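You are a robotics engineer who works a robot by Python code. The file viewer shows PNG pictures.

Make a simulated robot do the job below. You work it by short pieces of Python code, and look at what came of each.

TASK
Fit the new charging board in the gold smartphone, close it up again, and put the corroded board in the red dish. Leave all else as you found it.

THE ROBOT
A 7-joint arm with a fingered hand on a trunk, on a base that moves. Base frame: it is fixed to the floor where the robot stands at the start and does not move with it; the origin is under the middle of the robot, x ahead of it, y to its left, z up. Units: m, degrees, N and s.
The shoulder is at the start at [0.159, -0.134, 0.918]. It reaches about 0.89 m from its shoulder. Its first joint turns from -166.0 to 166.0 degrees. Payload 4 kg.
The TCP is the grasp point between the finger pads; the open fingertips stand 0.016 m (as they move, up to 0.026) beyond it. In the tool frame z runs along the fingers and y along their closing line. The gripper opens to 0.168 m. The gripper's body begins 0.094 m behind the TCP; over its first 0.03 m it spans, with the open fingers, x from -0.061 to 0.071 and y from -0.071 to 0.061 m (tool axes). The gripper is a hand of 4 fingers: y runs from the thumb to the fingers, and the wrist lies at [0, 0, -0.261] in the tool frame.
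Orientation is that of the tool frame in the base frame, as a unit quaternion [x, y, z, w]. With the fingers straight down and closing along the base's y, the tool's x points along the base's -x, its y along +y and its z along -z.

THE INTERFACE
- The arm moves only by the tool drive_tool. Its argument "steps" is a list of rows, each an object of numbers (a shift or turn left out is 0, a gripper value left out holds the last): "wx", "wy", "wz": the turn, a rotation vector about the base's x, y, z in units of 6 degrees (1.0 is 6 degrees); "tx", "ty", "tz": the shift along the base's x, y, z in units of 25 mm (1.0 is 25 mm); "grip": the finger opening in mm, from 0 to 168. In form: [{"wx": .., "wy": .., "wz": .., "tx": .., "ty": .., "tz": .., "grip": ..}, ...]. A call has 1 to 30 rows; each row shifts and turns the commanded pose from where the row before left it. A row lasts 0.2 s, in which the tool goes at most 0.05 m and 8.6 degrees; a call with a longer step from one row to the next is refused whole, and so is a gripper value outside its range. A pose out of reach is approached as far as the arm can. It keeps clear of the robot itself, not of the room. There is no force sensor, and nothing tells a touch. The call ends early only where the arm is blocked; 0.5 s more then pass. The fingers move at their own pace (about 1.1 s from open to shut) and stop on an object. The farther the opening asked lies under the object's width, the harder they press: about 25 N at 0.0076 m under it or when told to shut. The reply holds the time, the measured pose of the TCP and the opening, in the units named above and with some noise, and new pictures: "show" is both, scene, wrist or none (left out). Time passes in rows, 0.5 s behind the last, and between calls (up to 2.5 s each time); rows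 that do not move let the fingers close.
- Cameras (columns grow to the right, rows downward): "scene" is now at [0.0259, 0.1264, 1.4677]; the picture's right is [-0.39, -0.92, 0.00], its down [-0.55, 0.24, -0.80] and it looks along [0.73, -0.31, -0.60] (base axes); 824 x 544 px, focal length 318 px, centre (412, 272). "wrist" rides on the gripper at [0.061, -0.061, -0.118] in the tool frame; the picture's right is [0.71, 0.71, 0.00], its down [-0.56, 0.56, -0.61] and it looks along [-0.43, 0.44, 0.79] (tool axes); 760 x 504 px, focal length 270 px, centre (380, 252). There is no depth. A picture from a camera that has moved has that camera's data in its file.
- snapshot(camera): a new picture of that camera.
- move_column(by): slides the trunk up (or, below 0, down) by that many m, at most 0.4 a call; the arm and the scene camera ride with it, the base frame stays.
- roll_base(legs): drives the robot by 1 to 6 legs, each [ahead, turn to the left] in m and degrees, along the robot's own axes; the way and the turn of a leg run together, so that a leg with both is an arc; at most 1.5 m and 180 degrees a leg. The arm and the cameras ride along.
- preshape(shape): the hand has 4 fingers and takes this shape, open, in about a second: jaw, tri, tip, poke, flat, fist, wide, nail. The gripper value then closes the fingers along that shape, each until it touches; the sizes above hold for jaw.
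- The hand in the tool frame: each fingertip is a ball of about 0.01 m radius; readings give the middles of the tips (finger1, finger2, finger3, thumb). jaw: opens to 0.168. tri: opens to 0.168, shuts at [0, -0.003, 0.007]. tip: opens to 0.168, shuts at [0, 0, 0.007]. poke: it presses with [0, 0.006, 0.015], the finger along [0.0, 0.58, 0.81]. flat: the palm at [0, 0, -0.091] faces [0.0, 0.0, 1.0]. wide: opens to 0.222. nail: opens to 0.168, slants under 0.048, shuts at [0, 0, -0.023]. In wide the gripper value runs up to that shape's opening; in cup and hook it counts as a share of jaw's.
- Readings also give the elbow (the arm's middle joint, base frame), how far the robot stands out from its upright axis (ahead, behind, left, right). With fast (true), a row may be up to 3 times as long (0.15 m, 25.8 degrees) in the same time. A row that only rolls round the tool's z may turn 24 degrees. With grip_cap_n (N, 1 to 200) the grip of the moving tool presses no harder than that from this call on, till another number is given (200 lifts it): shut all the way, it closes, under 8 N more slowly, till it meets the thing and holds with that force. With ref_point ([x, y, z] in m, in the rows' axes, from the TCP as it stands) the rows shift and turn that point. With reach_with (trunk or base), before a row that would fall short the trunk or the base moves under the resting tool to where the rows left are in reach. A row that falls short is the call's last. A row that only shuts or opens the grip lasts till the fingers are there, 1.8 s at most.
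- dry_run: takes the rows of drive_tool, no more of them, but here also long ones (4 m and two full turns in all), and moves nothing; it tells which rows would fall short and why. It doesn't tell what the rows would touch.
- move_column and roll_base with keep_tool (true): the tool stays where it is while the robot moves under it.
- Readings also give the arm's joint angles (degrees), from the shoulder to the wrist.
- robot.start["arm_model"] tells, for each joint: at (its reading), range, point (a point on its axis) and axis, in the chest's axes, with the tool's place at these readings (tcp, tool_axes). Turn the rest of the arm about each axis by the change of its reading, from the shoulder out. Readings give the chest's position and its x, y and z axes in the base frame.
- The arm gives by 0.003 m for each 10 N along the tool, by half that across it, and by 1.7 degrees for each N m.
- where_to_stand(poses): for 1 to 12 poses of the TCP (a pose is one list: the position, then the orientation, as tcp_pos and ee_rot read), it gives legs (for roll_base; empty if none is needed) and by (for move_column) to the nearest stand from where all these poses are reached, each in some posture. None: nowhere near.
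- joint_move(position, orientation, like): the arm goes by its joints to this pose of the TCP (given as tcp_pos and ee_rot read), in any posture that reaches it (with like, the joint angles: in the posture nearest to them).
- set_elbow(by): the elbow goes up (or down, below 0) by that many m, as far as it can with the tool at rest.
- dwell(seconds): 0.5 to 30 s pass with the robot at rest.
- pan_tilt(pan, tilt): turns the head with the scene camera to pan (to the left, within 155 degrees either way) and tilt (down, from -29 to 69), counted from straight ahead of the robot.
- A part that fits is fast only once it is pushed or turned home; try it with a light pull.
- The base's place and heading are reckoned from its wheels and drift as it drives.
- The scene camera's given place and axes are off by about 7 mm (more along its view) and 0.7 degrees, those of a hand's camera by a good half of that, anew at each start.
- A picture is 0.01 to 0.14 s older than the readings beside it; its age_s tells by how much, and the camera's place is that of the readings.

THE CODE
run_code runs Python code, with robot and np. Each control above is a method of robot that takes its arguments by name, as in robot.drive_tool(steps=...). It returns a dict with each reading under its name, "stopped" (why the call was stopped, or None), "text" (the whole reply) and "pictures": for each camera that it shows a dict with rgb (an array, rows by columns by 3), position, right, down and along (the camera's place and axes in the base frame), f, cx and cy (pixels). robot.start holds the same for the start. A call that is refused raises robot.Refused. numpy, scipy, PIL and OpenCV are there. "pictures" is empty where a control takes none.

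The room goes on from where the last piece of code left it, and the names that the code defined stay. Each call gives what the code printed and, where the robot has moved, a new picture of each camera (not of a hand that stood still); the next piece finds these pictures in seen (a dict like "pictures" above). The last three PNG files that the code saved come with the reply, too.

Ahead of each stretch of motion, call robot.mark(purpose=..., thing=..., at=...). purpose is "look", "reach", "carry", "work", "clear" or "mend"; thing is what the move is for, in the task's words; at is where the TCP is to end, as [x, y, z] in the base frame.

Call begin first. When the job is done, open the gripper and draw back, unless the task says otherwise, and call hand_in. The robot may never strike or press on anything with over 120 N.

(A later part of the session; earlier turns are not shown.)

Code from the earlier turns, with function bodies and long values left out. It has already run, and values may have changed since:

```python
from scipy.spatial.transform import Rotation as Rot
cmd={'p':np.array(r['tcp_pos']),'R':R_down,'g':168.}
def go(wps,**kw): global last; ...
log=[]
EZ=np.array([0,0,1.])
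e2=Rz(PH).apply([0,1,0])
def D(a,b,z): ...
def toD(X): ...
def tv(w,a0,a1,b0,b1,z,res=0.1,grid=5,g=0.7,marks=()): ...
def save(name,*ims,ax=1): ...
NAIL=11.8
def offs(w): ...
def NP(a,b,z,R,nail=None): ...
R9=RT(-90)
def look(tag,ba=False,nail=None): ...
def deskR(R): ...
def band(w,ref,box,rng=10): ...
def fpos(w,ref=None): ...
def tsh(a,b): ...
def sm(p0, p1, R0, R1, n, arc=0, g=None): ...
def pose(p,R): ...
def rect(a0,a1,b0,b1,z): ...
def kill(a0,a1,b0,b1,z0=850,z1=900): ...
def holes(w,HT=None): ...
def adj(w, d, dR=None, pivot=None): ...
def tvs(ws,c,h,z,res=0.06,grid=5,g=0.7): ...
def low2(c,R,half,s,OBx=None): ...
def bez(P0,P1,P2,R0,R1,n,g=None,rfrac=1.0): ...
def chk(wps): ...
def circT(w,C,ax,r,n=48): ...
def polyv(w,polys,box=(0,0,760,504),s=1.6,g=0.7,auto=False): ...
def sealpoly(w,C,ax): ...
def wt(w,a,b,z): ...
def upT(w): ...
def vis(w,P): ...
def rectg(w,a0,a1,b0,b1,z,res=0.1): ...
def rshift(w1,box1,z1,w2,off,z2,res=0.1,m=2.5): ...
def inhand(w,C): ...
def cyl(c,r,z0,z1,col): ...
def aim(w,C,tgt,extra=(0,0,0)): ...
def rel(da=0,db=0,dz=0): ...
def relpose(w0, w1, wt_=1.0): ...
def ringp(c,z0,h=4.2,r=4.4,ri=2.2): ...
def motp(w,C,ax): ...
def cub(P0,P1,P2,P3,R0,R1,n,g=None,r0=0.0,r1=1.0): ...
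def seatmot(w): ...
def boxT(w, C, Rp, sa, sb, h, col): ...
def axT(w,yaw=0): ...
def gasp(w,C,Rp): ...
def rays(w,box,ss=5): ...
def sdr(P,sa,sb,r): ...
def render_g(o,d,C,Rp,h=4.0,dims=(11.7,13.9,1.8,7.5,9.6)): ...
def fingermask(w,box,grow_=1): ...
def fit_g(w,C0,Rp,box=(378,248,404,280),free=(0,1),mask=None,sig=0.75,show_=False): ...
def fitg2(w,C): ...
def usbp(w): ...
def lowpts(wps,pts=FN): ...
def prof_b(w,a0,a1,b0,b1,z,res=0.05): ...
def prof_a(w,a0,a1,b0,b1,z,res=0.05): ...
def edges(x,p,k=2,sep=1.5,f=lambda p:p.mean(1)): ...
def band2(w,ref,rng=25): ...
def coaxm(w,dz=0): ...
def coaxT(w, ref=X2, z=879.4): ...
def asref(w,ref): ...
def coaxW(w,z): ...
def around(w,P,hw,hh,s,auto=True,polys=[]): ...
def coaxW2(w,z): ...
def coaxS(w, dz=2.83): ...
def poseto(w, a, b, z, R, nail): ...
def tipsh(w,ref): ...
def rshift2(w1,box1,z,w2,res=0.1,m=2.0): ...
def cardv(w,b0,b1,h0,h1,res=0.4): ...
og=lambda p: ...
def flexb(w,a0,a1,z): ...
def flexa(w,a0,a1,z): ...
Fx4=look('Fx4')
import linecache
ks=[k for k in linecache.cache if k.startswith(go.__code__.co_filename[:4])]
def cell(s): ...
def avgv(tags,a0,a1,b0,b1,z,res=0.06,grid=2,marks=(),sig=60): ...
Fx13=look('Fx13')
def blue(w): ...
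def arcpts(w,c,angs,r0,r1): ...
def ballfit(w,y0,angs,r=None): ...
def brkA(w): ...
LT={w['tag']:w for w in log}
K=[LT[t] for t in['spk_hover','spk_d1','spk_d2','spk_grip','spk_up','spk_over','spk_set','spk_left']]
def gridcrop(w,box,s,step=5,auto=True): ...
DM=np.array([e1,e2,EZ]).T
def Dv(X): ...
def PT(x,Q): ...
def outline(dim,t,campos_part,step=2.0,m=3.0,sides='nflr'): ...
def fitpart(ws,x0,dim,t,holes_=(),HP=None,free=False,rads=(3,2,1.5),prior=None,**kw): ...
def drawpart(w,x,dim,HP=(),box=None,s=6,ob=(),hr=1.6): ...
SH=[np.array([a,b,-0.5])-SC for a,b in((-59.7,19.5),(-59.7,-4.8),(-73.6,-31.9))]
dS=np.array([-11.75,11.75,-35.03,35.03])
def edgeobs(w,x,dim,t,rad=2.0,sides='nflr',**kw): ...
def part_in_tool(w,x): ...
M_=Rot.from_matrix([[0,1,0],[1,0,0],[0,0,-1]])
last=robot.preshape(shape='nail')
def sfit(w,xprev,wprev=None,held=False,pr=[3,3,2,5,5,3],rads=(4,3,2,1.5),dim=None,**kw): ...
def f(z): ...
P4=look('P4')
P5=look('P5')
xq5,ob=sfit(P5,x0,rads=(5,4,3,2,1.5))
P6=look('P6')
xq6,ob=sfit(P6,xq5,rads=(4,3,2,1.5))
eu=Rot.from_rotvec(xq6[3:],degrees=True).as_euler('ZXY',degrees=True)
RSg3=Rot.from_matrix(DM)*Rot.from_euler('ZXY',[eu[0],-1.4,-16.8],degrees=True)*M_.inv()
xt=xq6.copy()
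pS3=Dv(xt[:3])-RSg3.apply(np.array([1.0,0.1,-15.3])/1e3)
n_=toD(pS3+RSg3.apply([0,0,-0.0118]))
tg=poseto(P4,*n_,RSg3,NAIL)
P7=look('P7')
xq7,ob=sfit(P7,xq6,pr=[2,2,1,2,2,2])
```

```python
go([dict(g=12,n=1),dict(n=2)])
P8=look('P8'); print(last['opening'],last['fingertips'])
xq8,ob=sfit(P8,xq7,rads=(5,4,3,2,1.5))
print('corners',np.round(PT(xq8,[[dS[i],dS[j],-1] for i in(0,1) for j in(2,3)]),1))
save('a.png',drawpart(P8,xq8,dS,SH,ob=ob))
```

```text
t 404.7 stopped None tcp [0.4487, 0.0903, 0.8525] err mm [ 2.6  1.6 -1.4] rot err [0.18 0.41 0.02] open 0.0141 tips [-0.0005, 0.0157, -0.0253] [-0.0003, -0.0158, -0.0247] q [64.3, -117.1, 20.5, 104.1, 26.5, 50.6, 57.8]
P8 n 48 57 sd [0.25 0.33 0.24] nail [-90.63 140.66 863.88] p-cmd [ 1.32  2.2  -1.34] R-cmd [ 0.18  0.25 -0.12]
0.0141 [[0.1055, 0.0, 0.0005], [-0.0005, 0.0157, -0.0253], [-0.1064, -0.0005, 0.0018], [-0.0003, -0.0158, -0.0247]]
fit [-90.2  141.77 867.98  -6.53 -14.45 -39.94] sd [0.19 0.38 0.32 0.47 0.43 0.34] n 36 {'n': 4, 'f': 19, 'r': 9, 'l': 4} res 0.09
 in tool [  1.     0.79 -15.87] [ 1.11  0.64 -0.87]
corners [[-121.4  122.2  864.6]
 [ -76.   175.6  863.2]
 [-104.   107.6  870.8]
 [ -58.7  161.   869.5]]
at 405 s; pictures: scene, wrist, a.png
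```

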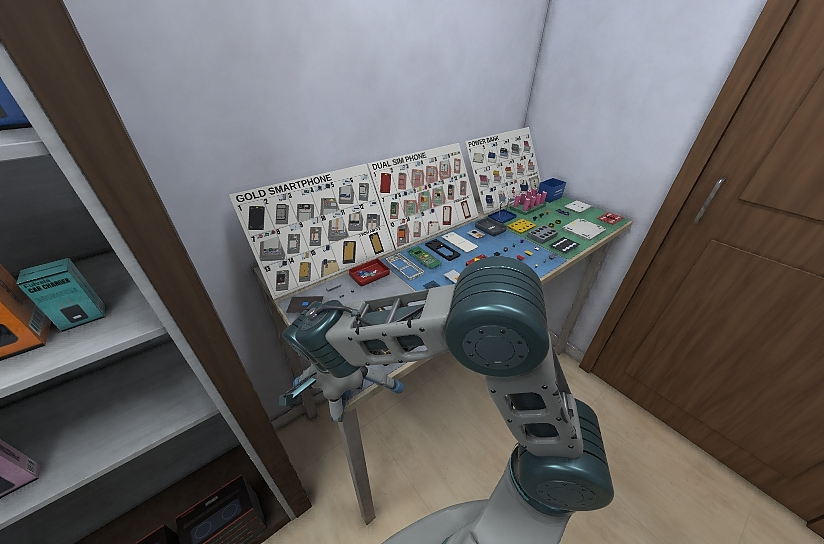

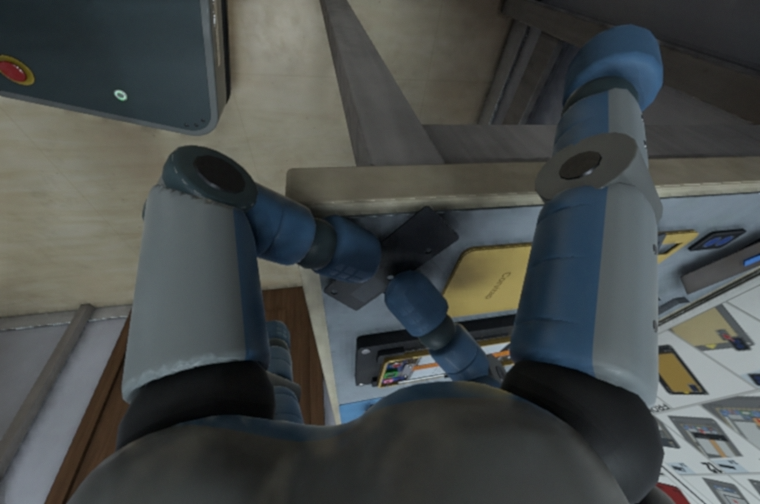

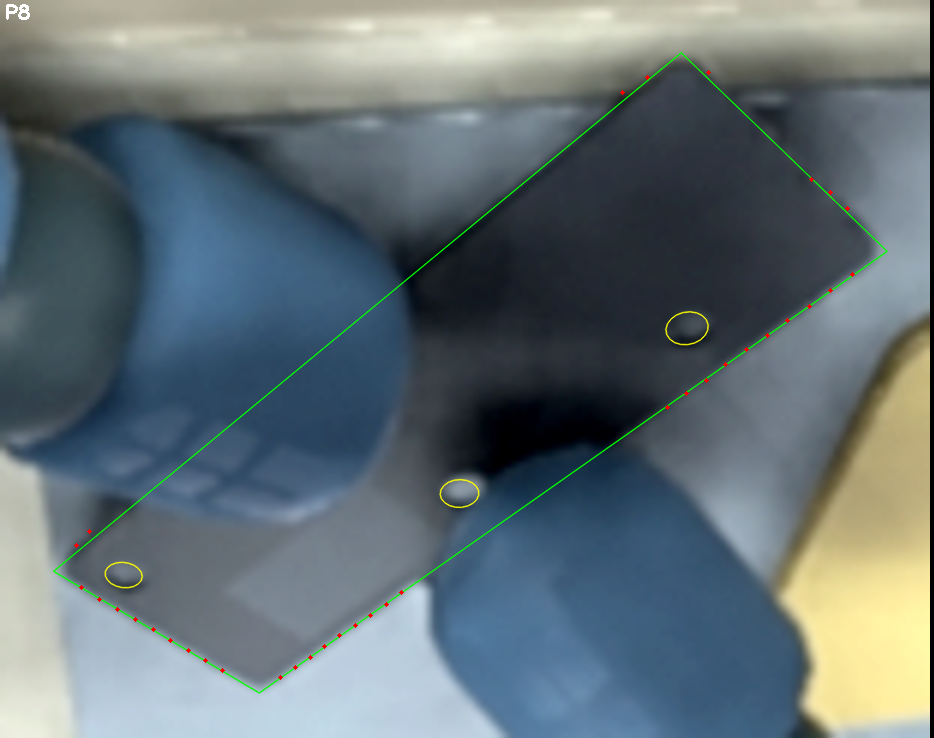

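```python
robot.mark(purpose='carry',thing='speaker cover',at=np.round(NP(-67,-1.5,879,R9),4).tolist())
go([dict(p=rel(0,0,3),n=2),dict(p=rel(0.5,-0.5,10),n=2)])
P9=look('P9'); print(last['opening'],last['fingertips'])
xq9,ob=sfit(P9,xq8,P8,held=True,rads=(4,3,2,1.5))
save('a.png',drawpart(P9,xq9,dS,SH,ob=ob))
```

```text
t 406.0 stopped None tcp [0.4499, 0.0895, 0.8616] err mm [ 3.2  1.1 -2.3] rot err [0.18 0.41 0.02] open 0.0134 tips [-0.0008, 0.0152, -0.0236] [-0.0003, -0.0156, -0.0239] q [63.7, -116.6, 19.4, 103.6, 27.5, 52.1, 56.7]
P9 n 46 54 sd [0.2  0.34 0.2 ] nail [-89.27 139.52 873.01] p-cmd [ 2.33  1.79 -2.2 ] R-cmd [ 0.16  0.23 -0.12]
0.0134 [[0.0969, 0.0, 0.0052], [-0.0008, 0.0152, -0.0236], [-0.0971, 0.0, 0.0048], [-0.0003, -0.0156, -0.0239]]
fit [-88.78 140.58 876.59  -7.14 -14.58 -39.96] sd [0.28 0.53 0.44 0.58 0.43 0.55] n 37 {'n': 4, 'f': 17, 'r': 9, 'l': 7} res 0.03
 in tool [  1.03   0.72 -15.35] [ 0.8   0.13 -0.91]
at 406 s; pictures: scene, wrist, a.png
```

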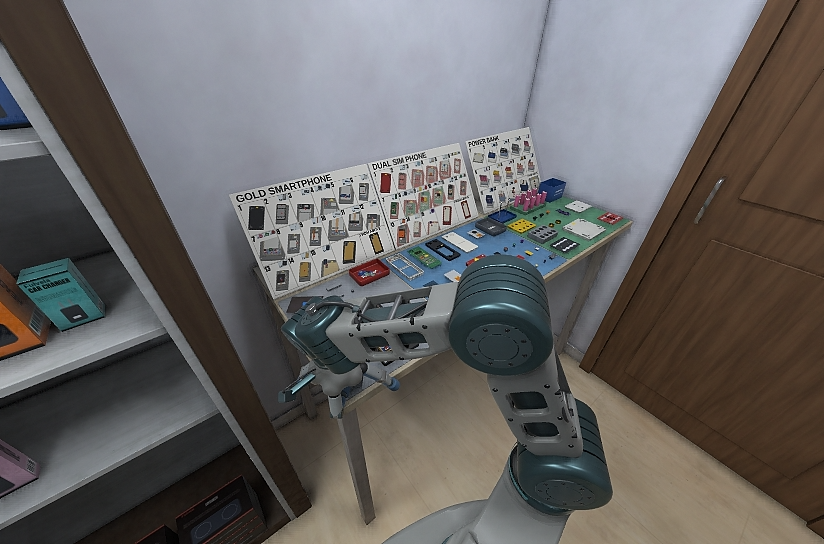

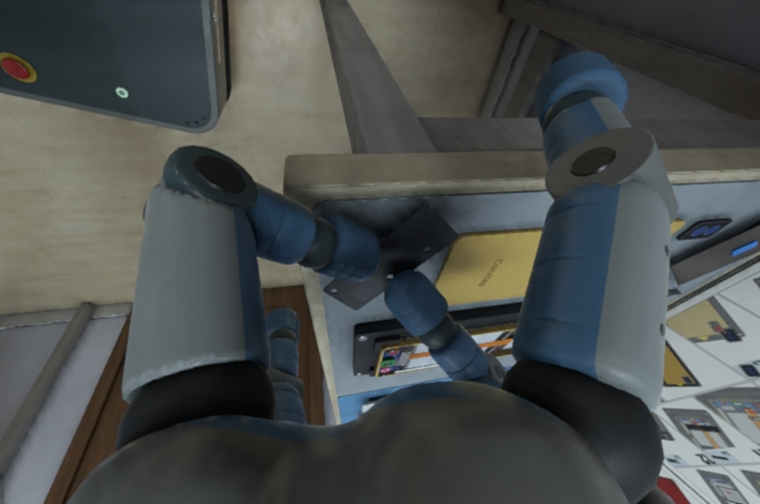

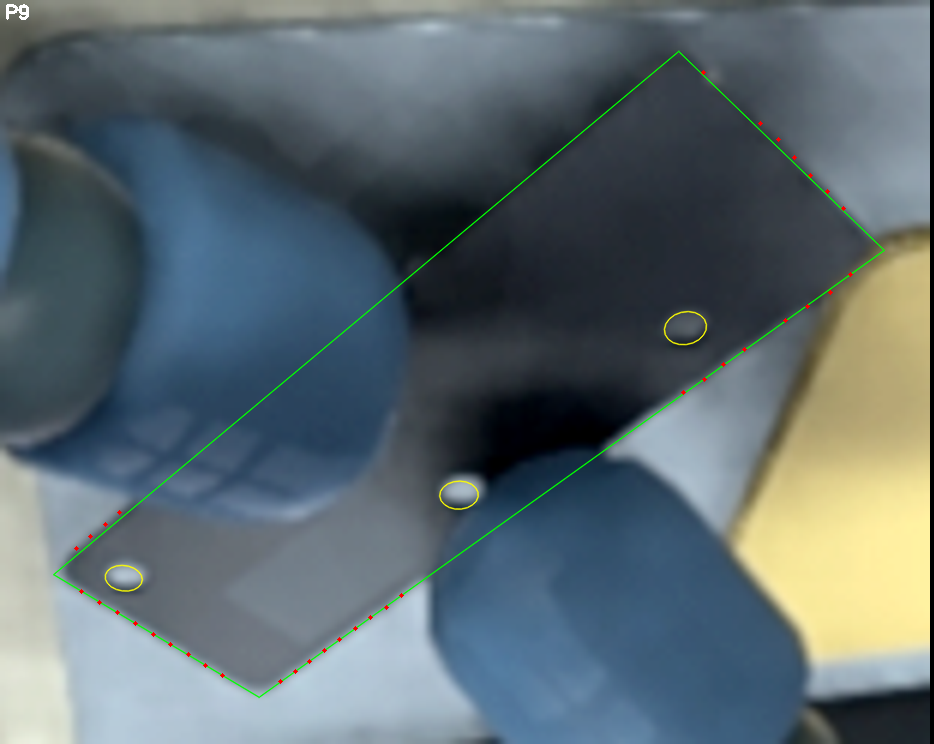

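```python
import re
caps={}
for k in sorted(ks,key=lambda s:int(s[4:])):
    t=''.join(linecache.cache[k][2])
    for m in re.finditer(r"grip_cap_n=([\d.]+)|look\('(\w+)'",t):
        if m.group(1): cur=m.group(1)
        else: caps[m.group(2)]=globals().get('cur')
for w in log:
    if re.match(r'^(N\d+|S\d+|Mo\d|Ga\d+|Z\d+|top_\w+|sheet_\w+|lens_grip\w*|lens_up\w*|lens_set|back_grip3|back_lift2|back_set)$',w['tag']): print(w['tag'],w.get('shape'),caps.get(w['tag']),w['opening'],w['tips'][0][[0,2]],end=' | ')
```

```text
lens_grip None 8 0.0196 [ 0.1134 -0.0056] | lens_grip2 None 8 0.0196 [0.1049 0.0008] | lens_grip3 None 200 0.0195 [0.1021 0.0029] | lens_up None 200 0.0195 [0.0994 0.0059] | lens_up2 None 2 0.0196 [ 0.1142 -0.0039] | lens_set None 2 0.0197 [ 0.1149 -0.0065] | back_grip3 None 18 0.0747 [ 0.1073 -0.0002] | back_lift2 None 18 0.0725 [0.0967 0.0048] | back_set None 4 0.0721 [0.1059 0.0012] | sheet_hover None 200 0.0137 [ 0.1223 -0.0105] | sheet_d1 None 200 0.0134 [ 0.124  -0.0122] | sheet_d2 None 200 0.0134 [ 0.1242 -0.0133] | sheet_grip None 5 0.0001 [ 0.1114 -0.0016] | sheet_up None 5 0.0001 [0.1021 0.0026] | sheet_d3 None 200 0.0103 [ 0.1242 -0.0124] | sheet_grip2 None 200 0.0035 [ 0.1125 -0.0025] | sheet_up2 None 200 0.0029 [ 0.1096 -0.0005] | sheet_over None 2 0.0024 [ 0.1193 -0.0082] | sheet_set None 2 0.0025 [ 0.1193 -0.0082] | sheet_left None 200 0.0358 [ 0.1235 -0.0121] | top_hover None 200 0.036 [ 0.1243 -0.012 ] | top_d1 None 200 0.0323 [ 0.1243 -0.012 ] | top_d2 None 200 0.0323 [ 0.1242 -0.0126] | top_d3 None 200 0.0323 [ 0.1242 -0.0126] | top_grip None 200 0.0289 [ 0.1152 -0.0052] | top_up None 200 0.0287 [ 0.1077 -0.0003] | top_over None 2 0.0288 [ 0.1156 -0.0055] | top_set None 2 0.0294 [ 0.1167 -0.0047] | top_left None 200 0.0369 [ 0.1239 -0.0122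] | Z0 nail 2 0.0064 [ 0.1234 -0.0117] | Z1 nail 2 0.0069 [ 0.1234 -0.0117] | Z2 nail 2 0.0078 [ 0.1234 -0.0117] | Z3 nail 2.5 0.0011 [ 0.1166 -0.0071] | Z4 nail 3 0.0 [ 0.1121 -0.0028] | Z5 nail 3 0.0044 [ 0.1236 -0.0129] | Z6 nail 3 0.0053 [ 0.1236 -0.0129] | Z7 nail 5 0.0009 [ 0.1115 -0.0022] | Z8 nail 5 0.0 [ 0.1084 -0.0013] | Z9 nail 3 0.0 [ 0.1112 -0.0017] | Z10 nail 3 0.0001 [ 0.1112 -0.0017] | Z11 nail 3 0.007 [ 0.1241 -0.0132] | N0 tip 200 0.0119 [ 0.124  -0.0119] | N1 tip 200 0.0119 [ 0.124  -0.0119] | N2 tip 200 0.0119 [ 0.124  -0.0119] | N3 tip 7 0.0031 [ 0.1099 -0.0021] | N4 tip 7 0.0031 [0.0962 0.0054] | N5 tip 7 0.0031 [0.0962 0.0054] | N6 tip 7 0.0031 [0.0962 0.0054] | N7 tip 7 0.0031 [0.0962 0.0054] | N8 tip 7 0.0031 [0.0962 0.0054] | N9 tip 7 0.0034 [0.0962 0.0054] | N10 tip 7 0.0034 [0.0962 0.0054] | N11 tip 7 0.0037 [0.0962 0.0054] | N12 tip 1 0.0041 [ 0.1175 -0.0077] | N13 tip 1 0.0045 [ 0.1215 -0.0099] | N14 tip 5 0.0128 [ 0.1234 -0.0123] | S0 nail 3 0.0089 [ 0.1234 -0.0123] | S1 nail 3 0.005 [ 0.1226 -0.0117] | S2 nail 3 0.0008 [ 0.1142 -0.0041] | S3 nail 3 0.0006 [ 0.1122 -0.0036] | S4 nail 3 0.0002 [ 0.1122 -0.0036] | S5 nail 3 0.0002 [ 0.1122 -0.0036] | S6 nail 3 0.0002 [ 0.1122 -0.0036] | S7 nail 3 0.0003 [ 0.1122 -0.0036] | S8 nail 3 0.0002 [ 0.1122 -0.0036] | S9 nail 3 0.0004 [ 0.1122 -0.0036] | S10 nail 3 0.0047 [ 0.1122 -0.0036] | S11 nail 3 0.0002 [ 0.1198 -0.0096] | S12 nail 3 0.0002 [ 0.1116 -0.0026] | S13 nail 3 0.0049 [ 0.1243 -0.0125] | Mo0 nail 3 0.005 [ 0.1243 -0.0125] | Mo1 nail 3 0.005 [ 0.1243 -0.0125] | Mo2 nail 2.5 0.0011 [ 0.1201 -0.0092] | Mo3 nail 2.5 0.0011 [ 0.1188 -0.0076] | Mo4 nail 2.5 0.0011 [ 0.1188 -0.0076] | Mo5 nail 2.5 0.0008 [ 0.1188 -0.0076] | Mo6 nail 2.5 0.0015 [ 0.1188 -0.0076] | Mo7 nail 2.5 0.0054 [ 0.1223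 -0.0102] | Mo8 nail 3 0.0 [ 0.112  -0.0029] | Ga0 nail 3 0.0097 [ 0.1237 -0.013 ] | Ga1 nail 3 0.0098 [ 0.1237 -0.013 ] | Ga2 nail 3 0.0098 [ 0.1237 -0.013 ] | Ga3 nail 3 0.0101 [ 0.1237 -0.013 ] | Ga4 nail 2 0.0069 [ 0.1204 -0.0088] | Ga5 nail 2 0.0069 [ 0.1162 -0.0059] | Ga6 nail 2 0.0069 [ 0.1162 -0.0059] | Ga7 nail 2 0.0069 [ 0.1162 -0.0059] | Ga8 nail 2 0.0066 [ 0.1162 -0.0059] | Ga9 nail 2 0.0102 [ 0.1202 -0.0104] | Ga10 nail 5 0.004 [ 0.1236 -0.0128] |
at 406 s; pictures: none, as the robot has not moved
```

```python
def partgoal(w,x,goal,rv=(0,0,0)):
    # command that brings the held part (pose x seen in w) to desk pose goal
    c_,Rp=part_in_tool(w,x); R=Rot.from_matrix(DM)*Rot.from_rotvec(rv,degrees=True)*Rp.inv()
    return dict(p=D(*goal)-R.apply(c_)/1e3-offs(w),R=(w['R']*w['cR'].inv()).inv()*R)
tg=partgoal(P9,xq9,(-66.5,-0.7,890.5)); tg['p']=tg['p']+offs(P9)-np.array([2.4,1.4,-1.5])/1e3
wps=cub(cmd['p'].copy(),rel(2,-5,45),tg['p']+EZ*0.03+e2*0.02,tg['p'],cmd['R'],tg['R'],12,r0=0.05,r1=0.9)
chk(wps); print(lowpts(wps,[[0.105,0,0.001],[-0.105,0,0.001]])); print([np.round(toD(w['p'])).astype(int).tolist() for w in wps])
```

```text
12 max step 19.0 4.2 every row is in reach
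[[[-22, 215, 857], [-156, 53, 863]], [[-27, 214, 864], [-149, 44, 872]], [[-31, 209, 871], [-142, 31, 880]], [[-35, 200, 877], [-133, 14, 886]], [[-39, 187, 881], [-124, -5, 890]], [[-43, 171, 883], [-114, -26, 892]], [[-47, 154, 883], [-105, -48, 891]], [[-52, 139, 881], [-95, -67, 888]], [[-57, 125, 878], [-86, -83, 883]], [[-63, 114, 874], [-78, -95, 877]], [[-68, 107, 870], [-71, -103, 871]], [[-68, 102, 865], [-71, -107, 866]]]
[[-89, 134, 871], [-88, 129, 879], [-87, 120, 886], [-84, 107, 892], [-82, 91, 896], [-79, 72, 898], [-76, 54, 898], [-74, 36, 896], [-72, 21, 892], [-71, 10, 887], [-70, 2, 882], [-70, -2, 877]]
at 406 s; pictures: scene, wrist
```

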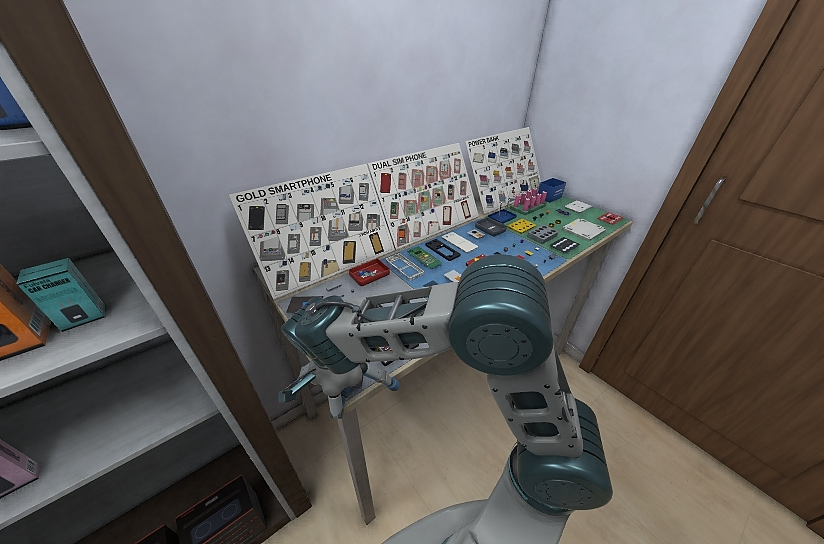

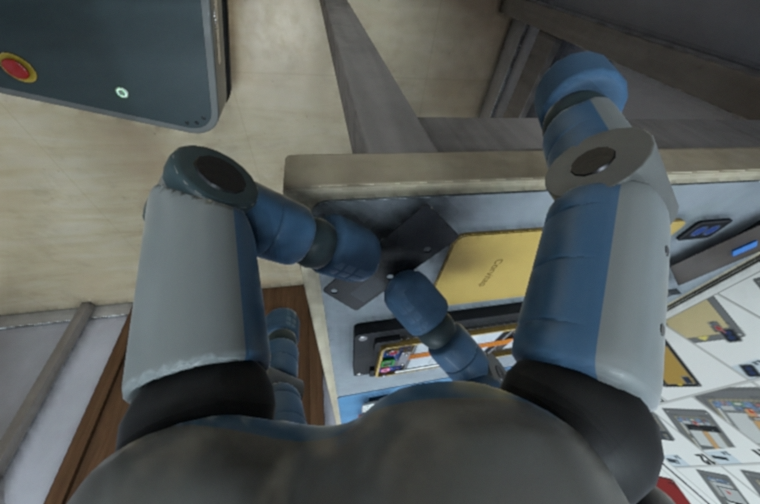

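```python
go(wps,grip_cap_n=1.5)
P10=look('P10'); print(last['opening'],last['fingertips'])
xq10,ob=sfit(P10,xq9,P9,held=True,rads=(3,2,1.5),sign=0)
save('a.png',drawpart(P10,xq10,dS,SH,ob=ob,s=7),gridcrop(P10,(320,195,470,315),6))
```

```text
t 408.8 stopped None tcp [0.5046, -0.0408, 0.8745] err mm [ 3.3 -0.4 -2.1] rot err [-0.04  0.13 -0.21] open 0.0128 tips [-0.0008, 0.0152, -0.0236] [-0.0003, -0.0156, -0.0239] q [68.9, -85.9, 20.6, 96.1, 0.8, 62.5, 2.5]
P10 n 30 35 sd [0.1  0.04 0.21] nail [-66.84  -2.97 886.44] p-cmd [ 3.07  0.23 -2.01] R-cmd [-0.07  0.16 -0.22]
0.0128 [[0.1182, 0.0007, -0.0071], [-0.0008, 0.0152, -0.0236], [-0.1195, 0.0003, -0.0099], [-0.0003, -0.0156, -0.0239]]
fit [-65.42  -2.36 888.36  -1.35  -1.44  -1.18] sd [0.29 0.18 0.44 0.52 0.6  0.36] n 41 {'n': 7, 'f': 21, 'r': 9, 'l': 4} res 0.07
 in tool [  0.63   1.44 -13.7 ] [-0.63 -0.97  0.17]
at 409 s; pictures: scene, wrist, a.png
```

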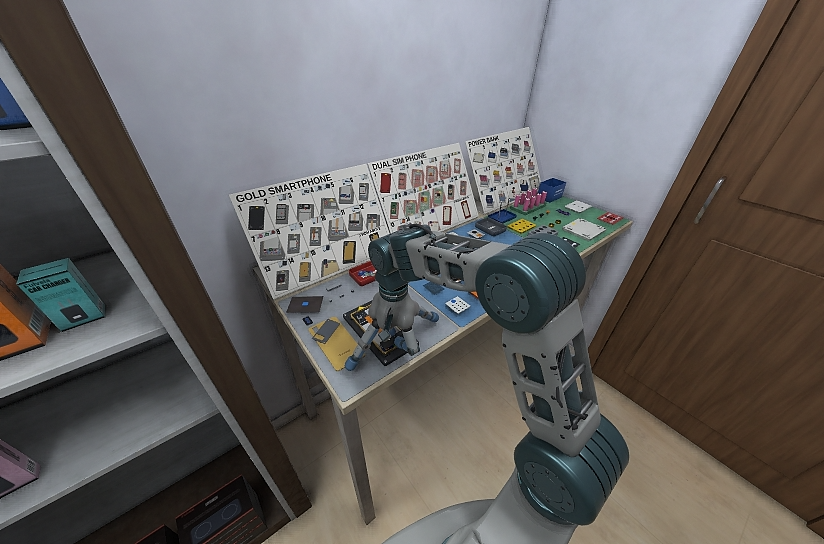

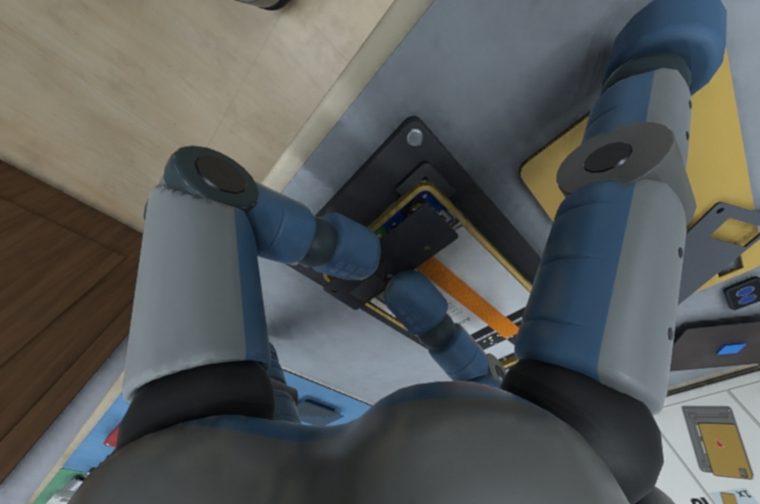

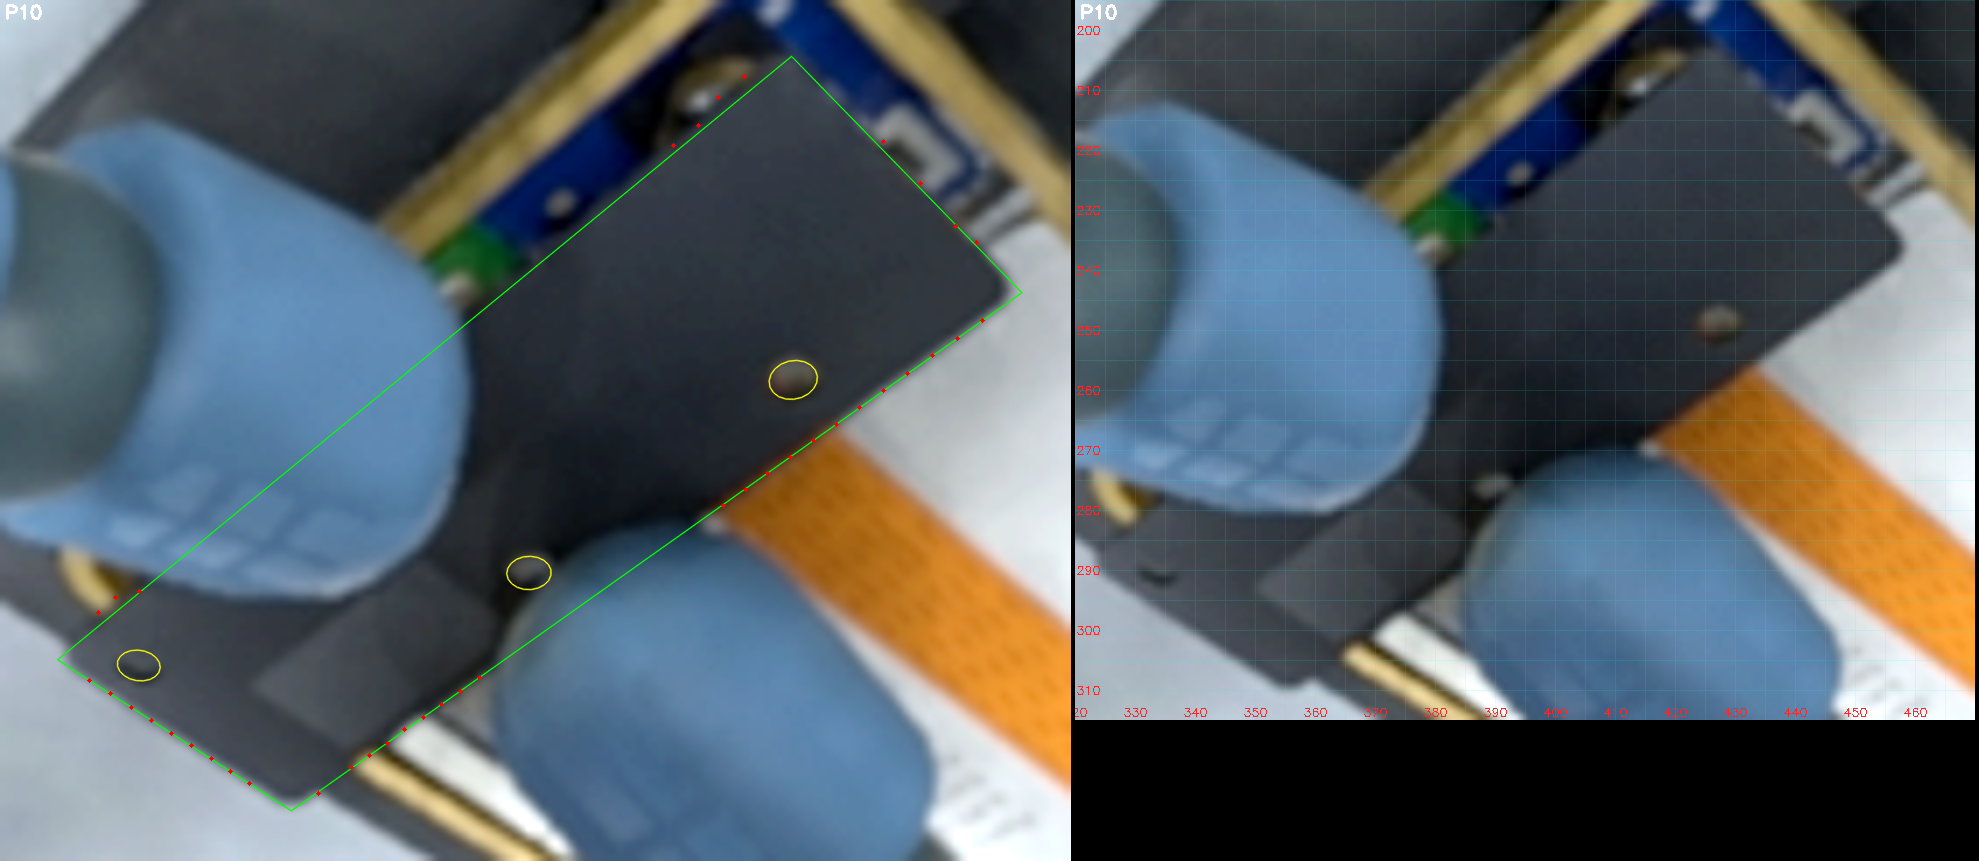

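```python
ims=[]
for w in K[:3]:
    x,_,ob=fitpart([w],[-66.5,-0.7,881.4,0,0,0],dS,1.0,sign=0,rads=(2,1.5),prior=([-66.5,-0.7,881.4,0,0,0],[2,2,2,0.2,0.2,1])); ims.append(drawpart(w,x,dS,SH,ob=ob,s=4.2))
x,_,ob=fitpart(K[:3]+[LT['inside0'],LT['top_hover'],LT['sheet_hover']],[-66.5,-0.7,881.4,0,0,0],dS,1.0,sign=0,rads=(2,1.5),prior=([-66.5,-0.7,881.4,0,0,0],[2,2,2,0.2,0.2,1]))
save('a.png',*ims)
hs10=[(P10,0,(427.3,248.8)),(P10,1,(389.6,275.9)),(P10,2,(333.3,289.7))]
x10,_,ob=fitpart([P10],xq10,dS,1.0,hs10,SH,sign=0,rads=(1.5,),sides='flr')
```

```text
fit [-70.1    4.88 888.13  -0.02  -0.04   0.05] sd [0.15 0.16 0.27 0.18 0.2  0.14] n 53 {'n': 12, 'f': 32, 'r': 3, 'l': 6} res 0.1
fit [-65.98   0.03 881.83  -0.    -0.    -0.03] sd [0.37 0.53 0.59 0.2  0.19 0.24] n 30 {'n': 7, 'f': 14, 'r': 9, 'l': 0} res 0.06
fit [-66.1    0.25 882.02  -0.    -0.     0.11] sd [0.48 0.66 0.69 0.2  0.19 0.33] n 26 {'n': 9, 'f': 8, 'r': 9, 'l': 0} res 0.09
fit [-66.09  -0.42 882.    -0.26   2.17   0.03] sd [0.02 0.05 0.04 0.1  0.24 0.05] n 270 {'n': 96, 'f': 114, 'r': 43, 'l': 17} res 0.22
fit [-65.19  -2.45 888.19  -1.46  -0.82  -1.27] sd [0.43 0.24 0.57 0.6  0.55 0.44] n 34 {'n': 0, 'f': 21, 'r': 9, 'l': 4} res 0.08
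at 409 s; pictures: a.png
```

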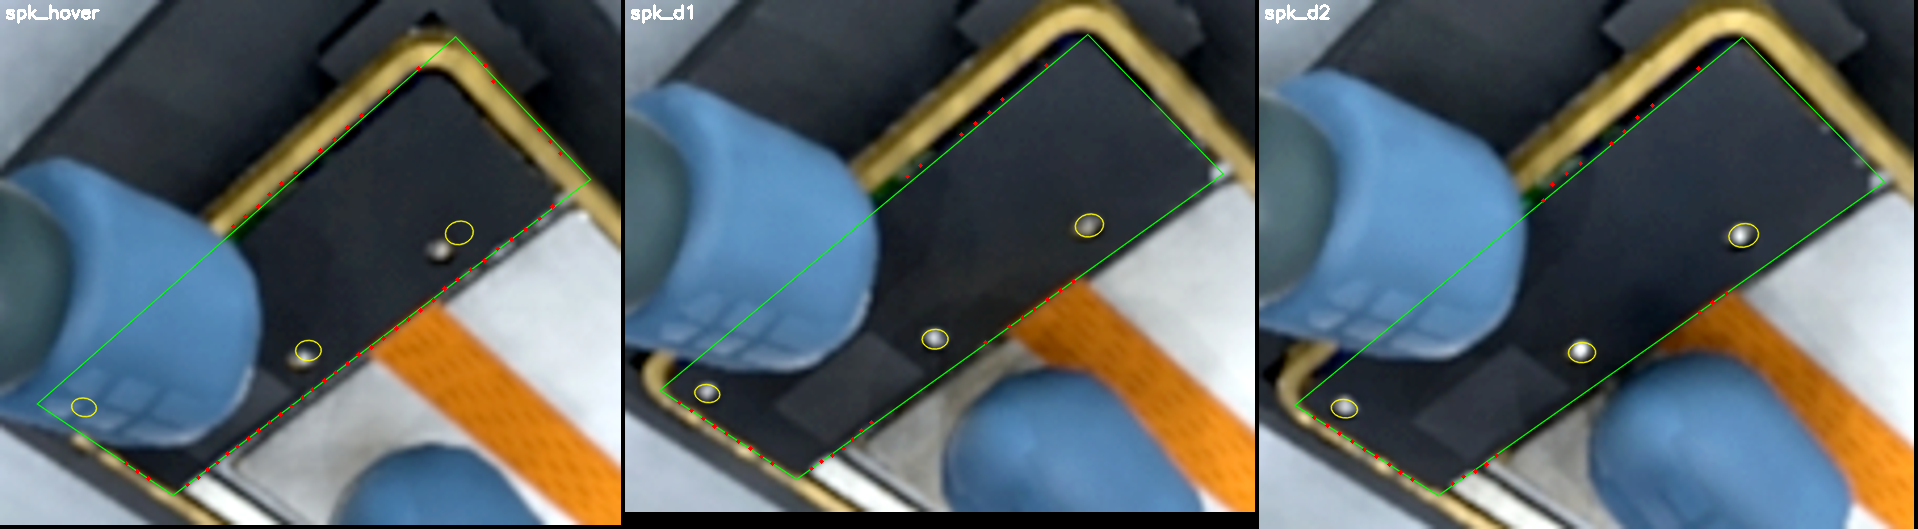

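```python
K1,K2=K[1],K[2]
for ref in(K1,K2):
    print(ref['tag'],[rshift2(ref,b,z,P10) for b,z in(((-84,-78.5,28,39),879.8),((-102,-93,41,50),872),((-50,-30,32,40),879.5),((-40,-20,8,18),879.3),((-90,-82,20,44),875))])
for w in (K1,K2,P10,Fx13,Fx4): print(w['tag'],flexb(w,-42,-30,879.4),[round(float(e[0]),2) for e in edges(*prof_a(w,-85,-76,10,25,879.8),k=2,sep=1.5,f=og)],[round(float(e[0]),2) for e in edges(*prof_b(w,-76,-66,32,41,879.8),k=2,sep=1.5,f=og)])
save('a.png',*[tv(w,-86,-44,-42,42,881.4,0.09,5,marks=[(-59.7,19.5),(-59.7,-4.8),(-73.6,-31.9)]) for w in(K1,K2,P10)],ax=0)
```

```text
spk_d1 [(0.1, -0.02, 0.97), (-0.16, 0.03, 0.97), (2.0, -0.13, 0.98), (2.0, -0.08, 0.92), (0.04, -0.03, 0.97)]
spk_d2 [(0.1, 0.02, 0.98), (-0.12, 0.06, 0.98), (1.01, -0.2, 0.98), (0.8, -0.2, 0.94), (0.03, -0.0, 0.98)]
spk_d1 [4.8, 13.6] [-82.95, -78.9] [35.5, 38.65]
spk_d2 [5.6, 13.6] [-83.05, -79.0] [35.65, 38.55]
P10 [1.5, 13.35] [-82.95, -79.0] [35.25, 38.5]
Fx13 [1.75, 13.4] [-81.4, -78.8] [35.35, 38.25]
Fx4 [0.3, 12.45] [-81.3, -79.0] [35.4, 38.45]
at 409 s; pictures: a.png
```

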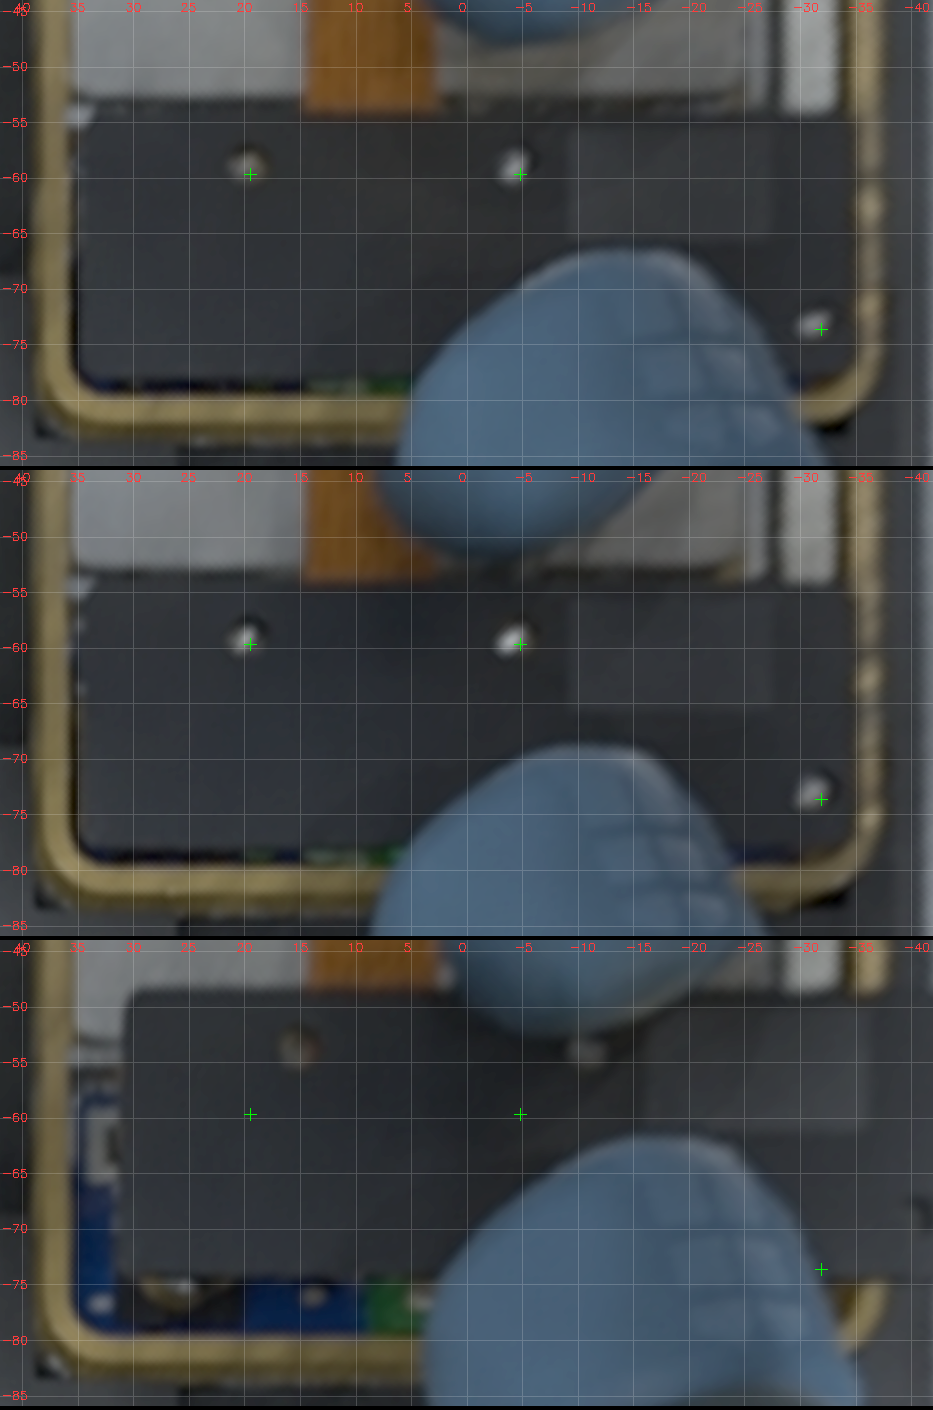

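```python
xa=(xq10+x10)/2
tg=partgoal(P10,xa,(-65.9,-0.3,885.6)); tg['n']=3
go([tg])
P11=look('P11'); print(last['opening'],last['fingertips'])
xq11,ob=sfit(P11,xa,P10,held=True,rads=(2,1.5),sign=0,pr=[1,1,0.6,0.7,0.7,1])
save('a.png',drawpart(P11,xq11,dS,SH,ob=ob,s=7),gridcrop(P11,(320,195,470,315),6))
```

```text
t 409.9 stopped None tcp [0.502, -0.0374, 0.8728] err mm [ 2.1  0.9 -1.2] rot err [ 0.03 -0.04  0.13] open 0.0128 tips [-0.0008, 0.0152, -0.0236] [-0.0003, -0.0156, -0.0239] q [68.7, -84.5, 21.4, 95.4, -2.3, 63.4, 2.6]
P11 n 31 34 sd [0.1  0.04 0.22] nail [-67.75  -0.7  883.81] p-cmd [ 2.77  0.32 -1.97] R-cmd [-0.04  0.06  0.04]
0.0128 [[0.1195, 0.0007, -0.0091], [-0.0008, 0.0152, -0.0236], [-0.1195, 0.0003, -0.0099], [-0.0003, -0.0156, -0.0239]]
fit [-66.31  -0.52 885.81   0.25  -0.28   0.53] sd [0.34 0.15 0.53 0.63 0.6  0.44] n 28 {'n': 3, 'f': 22, 'r': 0, 'l': 3} res 0.09
 in tool [  0.2    1.43 -13.8 ] [-0.49 -0.78 -0.06]
at 410 s; pictures: scene, wrist, a.png
```

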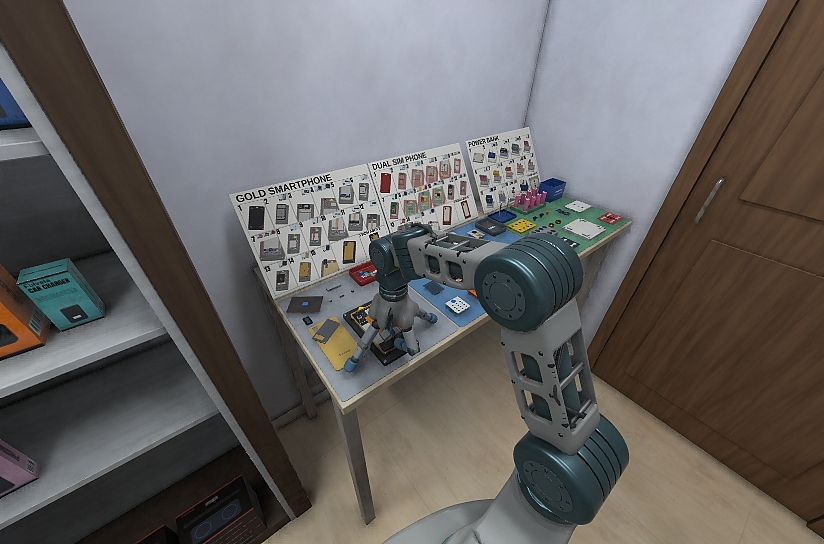

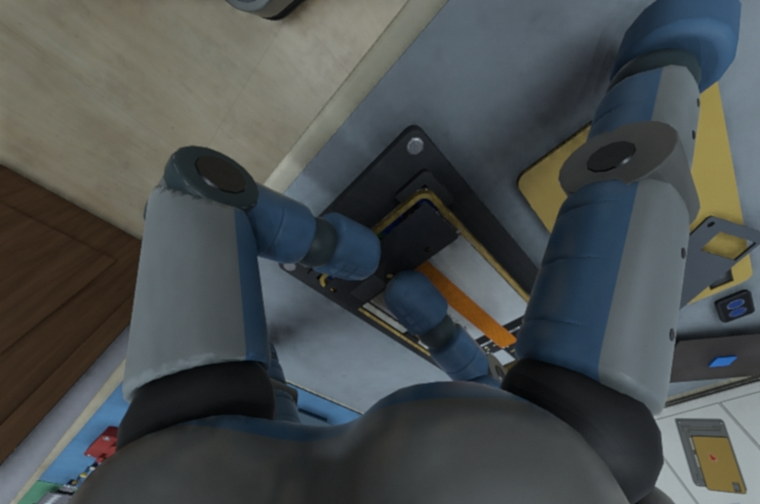

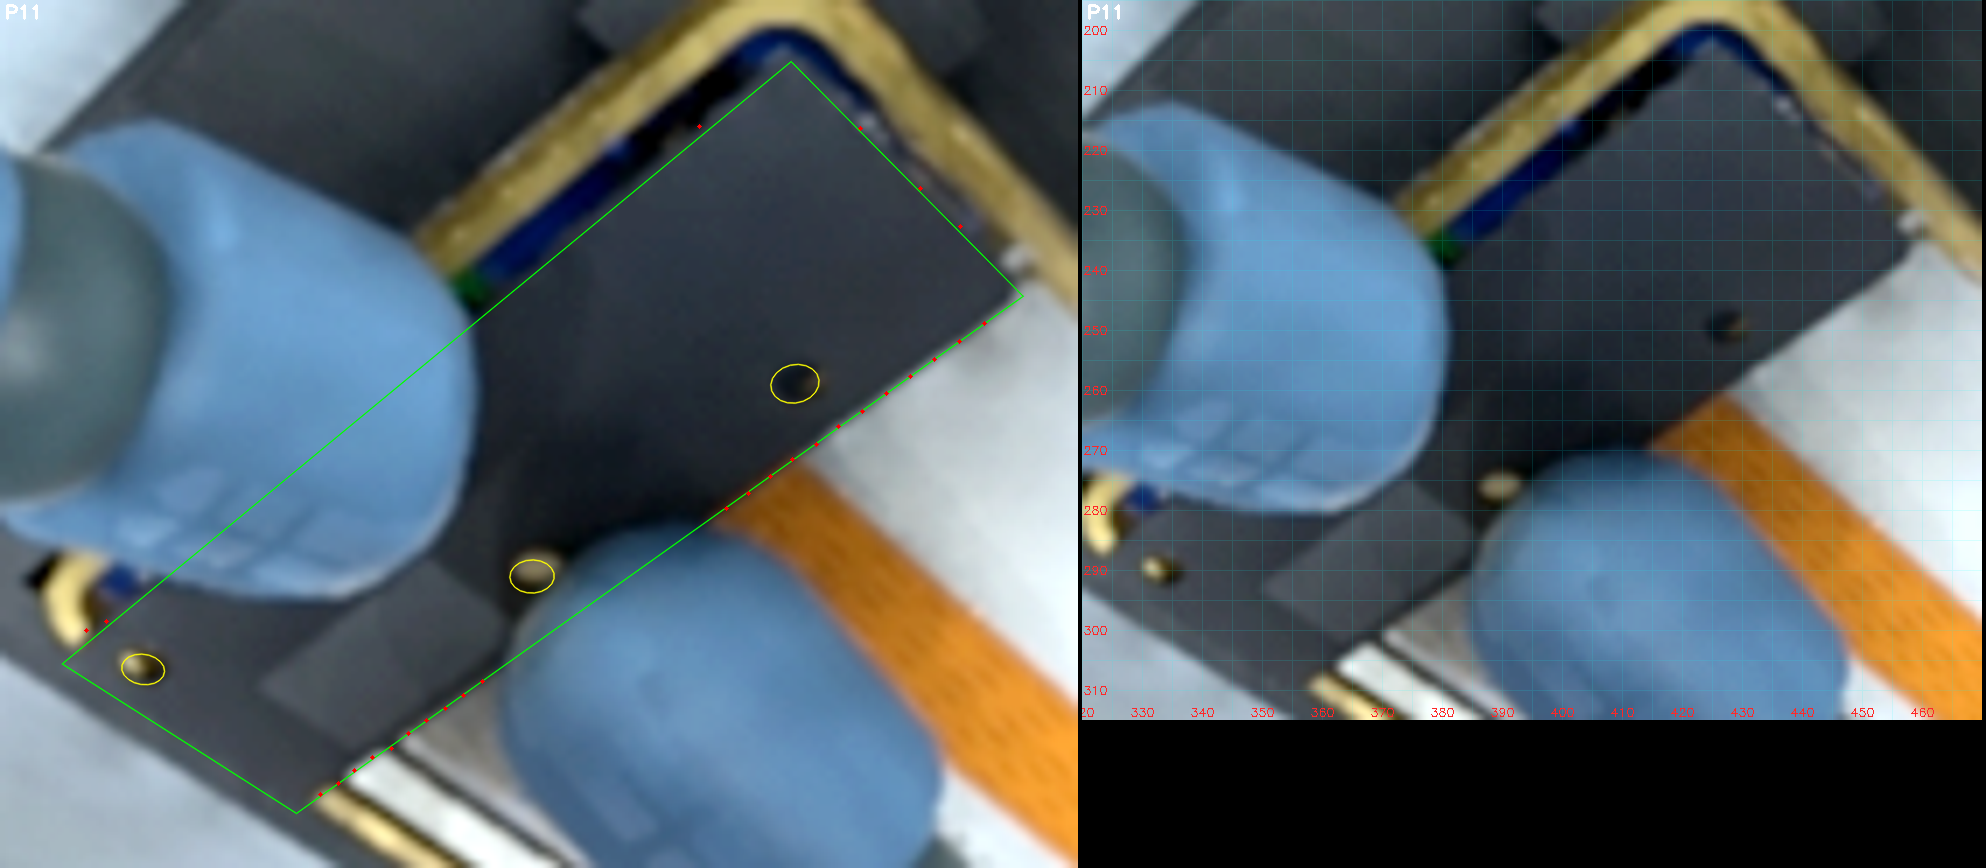

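```python
cS,RpS=part_in_tool(P10,xa)
def held(w,c_=None,Rp=None):
    c_=cS if c_ is None else c_; Rp=RpS if Rp is None else Rp
    return np.r_[toD(w['p']+w['R'].apply(c_)/1e3),(Rot.from_matrix(DM).inv()*w['R']*Rp).as_rotvec(degrees=True)]
print(np.round(held(P11),2))
go([dict(p=rel(0.3,0,-3.2),n=3)])
P12=look('P12'); print(last['opening'],last['fingertips']); print(np.round(held(P12),2))
xq12,ob=sfit(P12,held(P12),rads=(2,1.5),sign=0,pr=[1,1,0.6,0.7,0.7,1])
save('a.png',drawpart(P12,held(P12),dS,SH,s=7),gridcrop(P12,(320,195,470,315),6))
```

```text
[-66.19  -0.13 885.63   0.    -0.11   0.26]
t 410.7 stopped None tcp [0.5049, -0.0371, 0.868] err mm [ 4.7  1.1 -2.8] rot err [ 0.03 -0.04  0.13] open 0.0129 tips [-0.0008, 0.0152, -0.0236] [0.0005, -0.016, -0.0236] q [68.5, -84.5, 21.8, 95.5, -2.3, 62.9, 2.8]
P12 n 32 36 sd [0.1  0.04 0.22] nail [-66.54  -0.27 881.05] p-cmd [ 3.56  0.97 -1.53] R-cmd [-0.03 -0.03  0.02]
0.0129 [[0.1195, 0.0007, -0.0091], [-0.0008, 0.0152, -0.0236], [-0.1195, 0.0003, -0.0099], [0.0005, -0.016, -0.0236]]
[-64.98   0.3  882.88  -0.01  -0.2    0.24]
fit [-65.4    1.1  883.48   0.1    0.07   0.03] sd [0.41 0.18 0.49 0.5  0.66 0.37] n 40 {'n': 0, 'f': 22, 'r': 9, 'l': 9} res 0.06
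 in tool [  1.4    1.14 -14.2 ] [-0.06 -0.92  0.43]
at 411 s; pictures: scene, wrist, a.png
```

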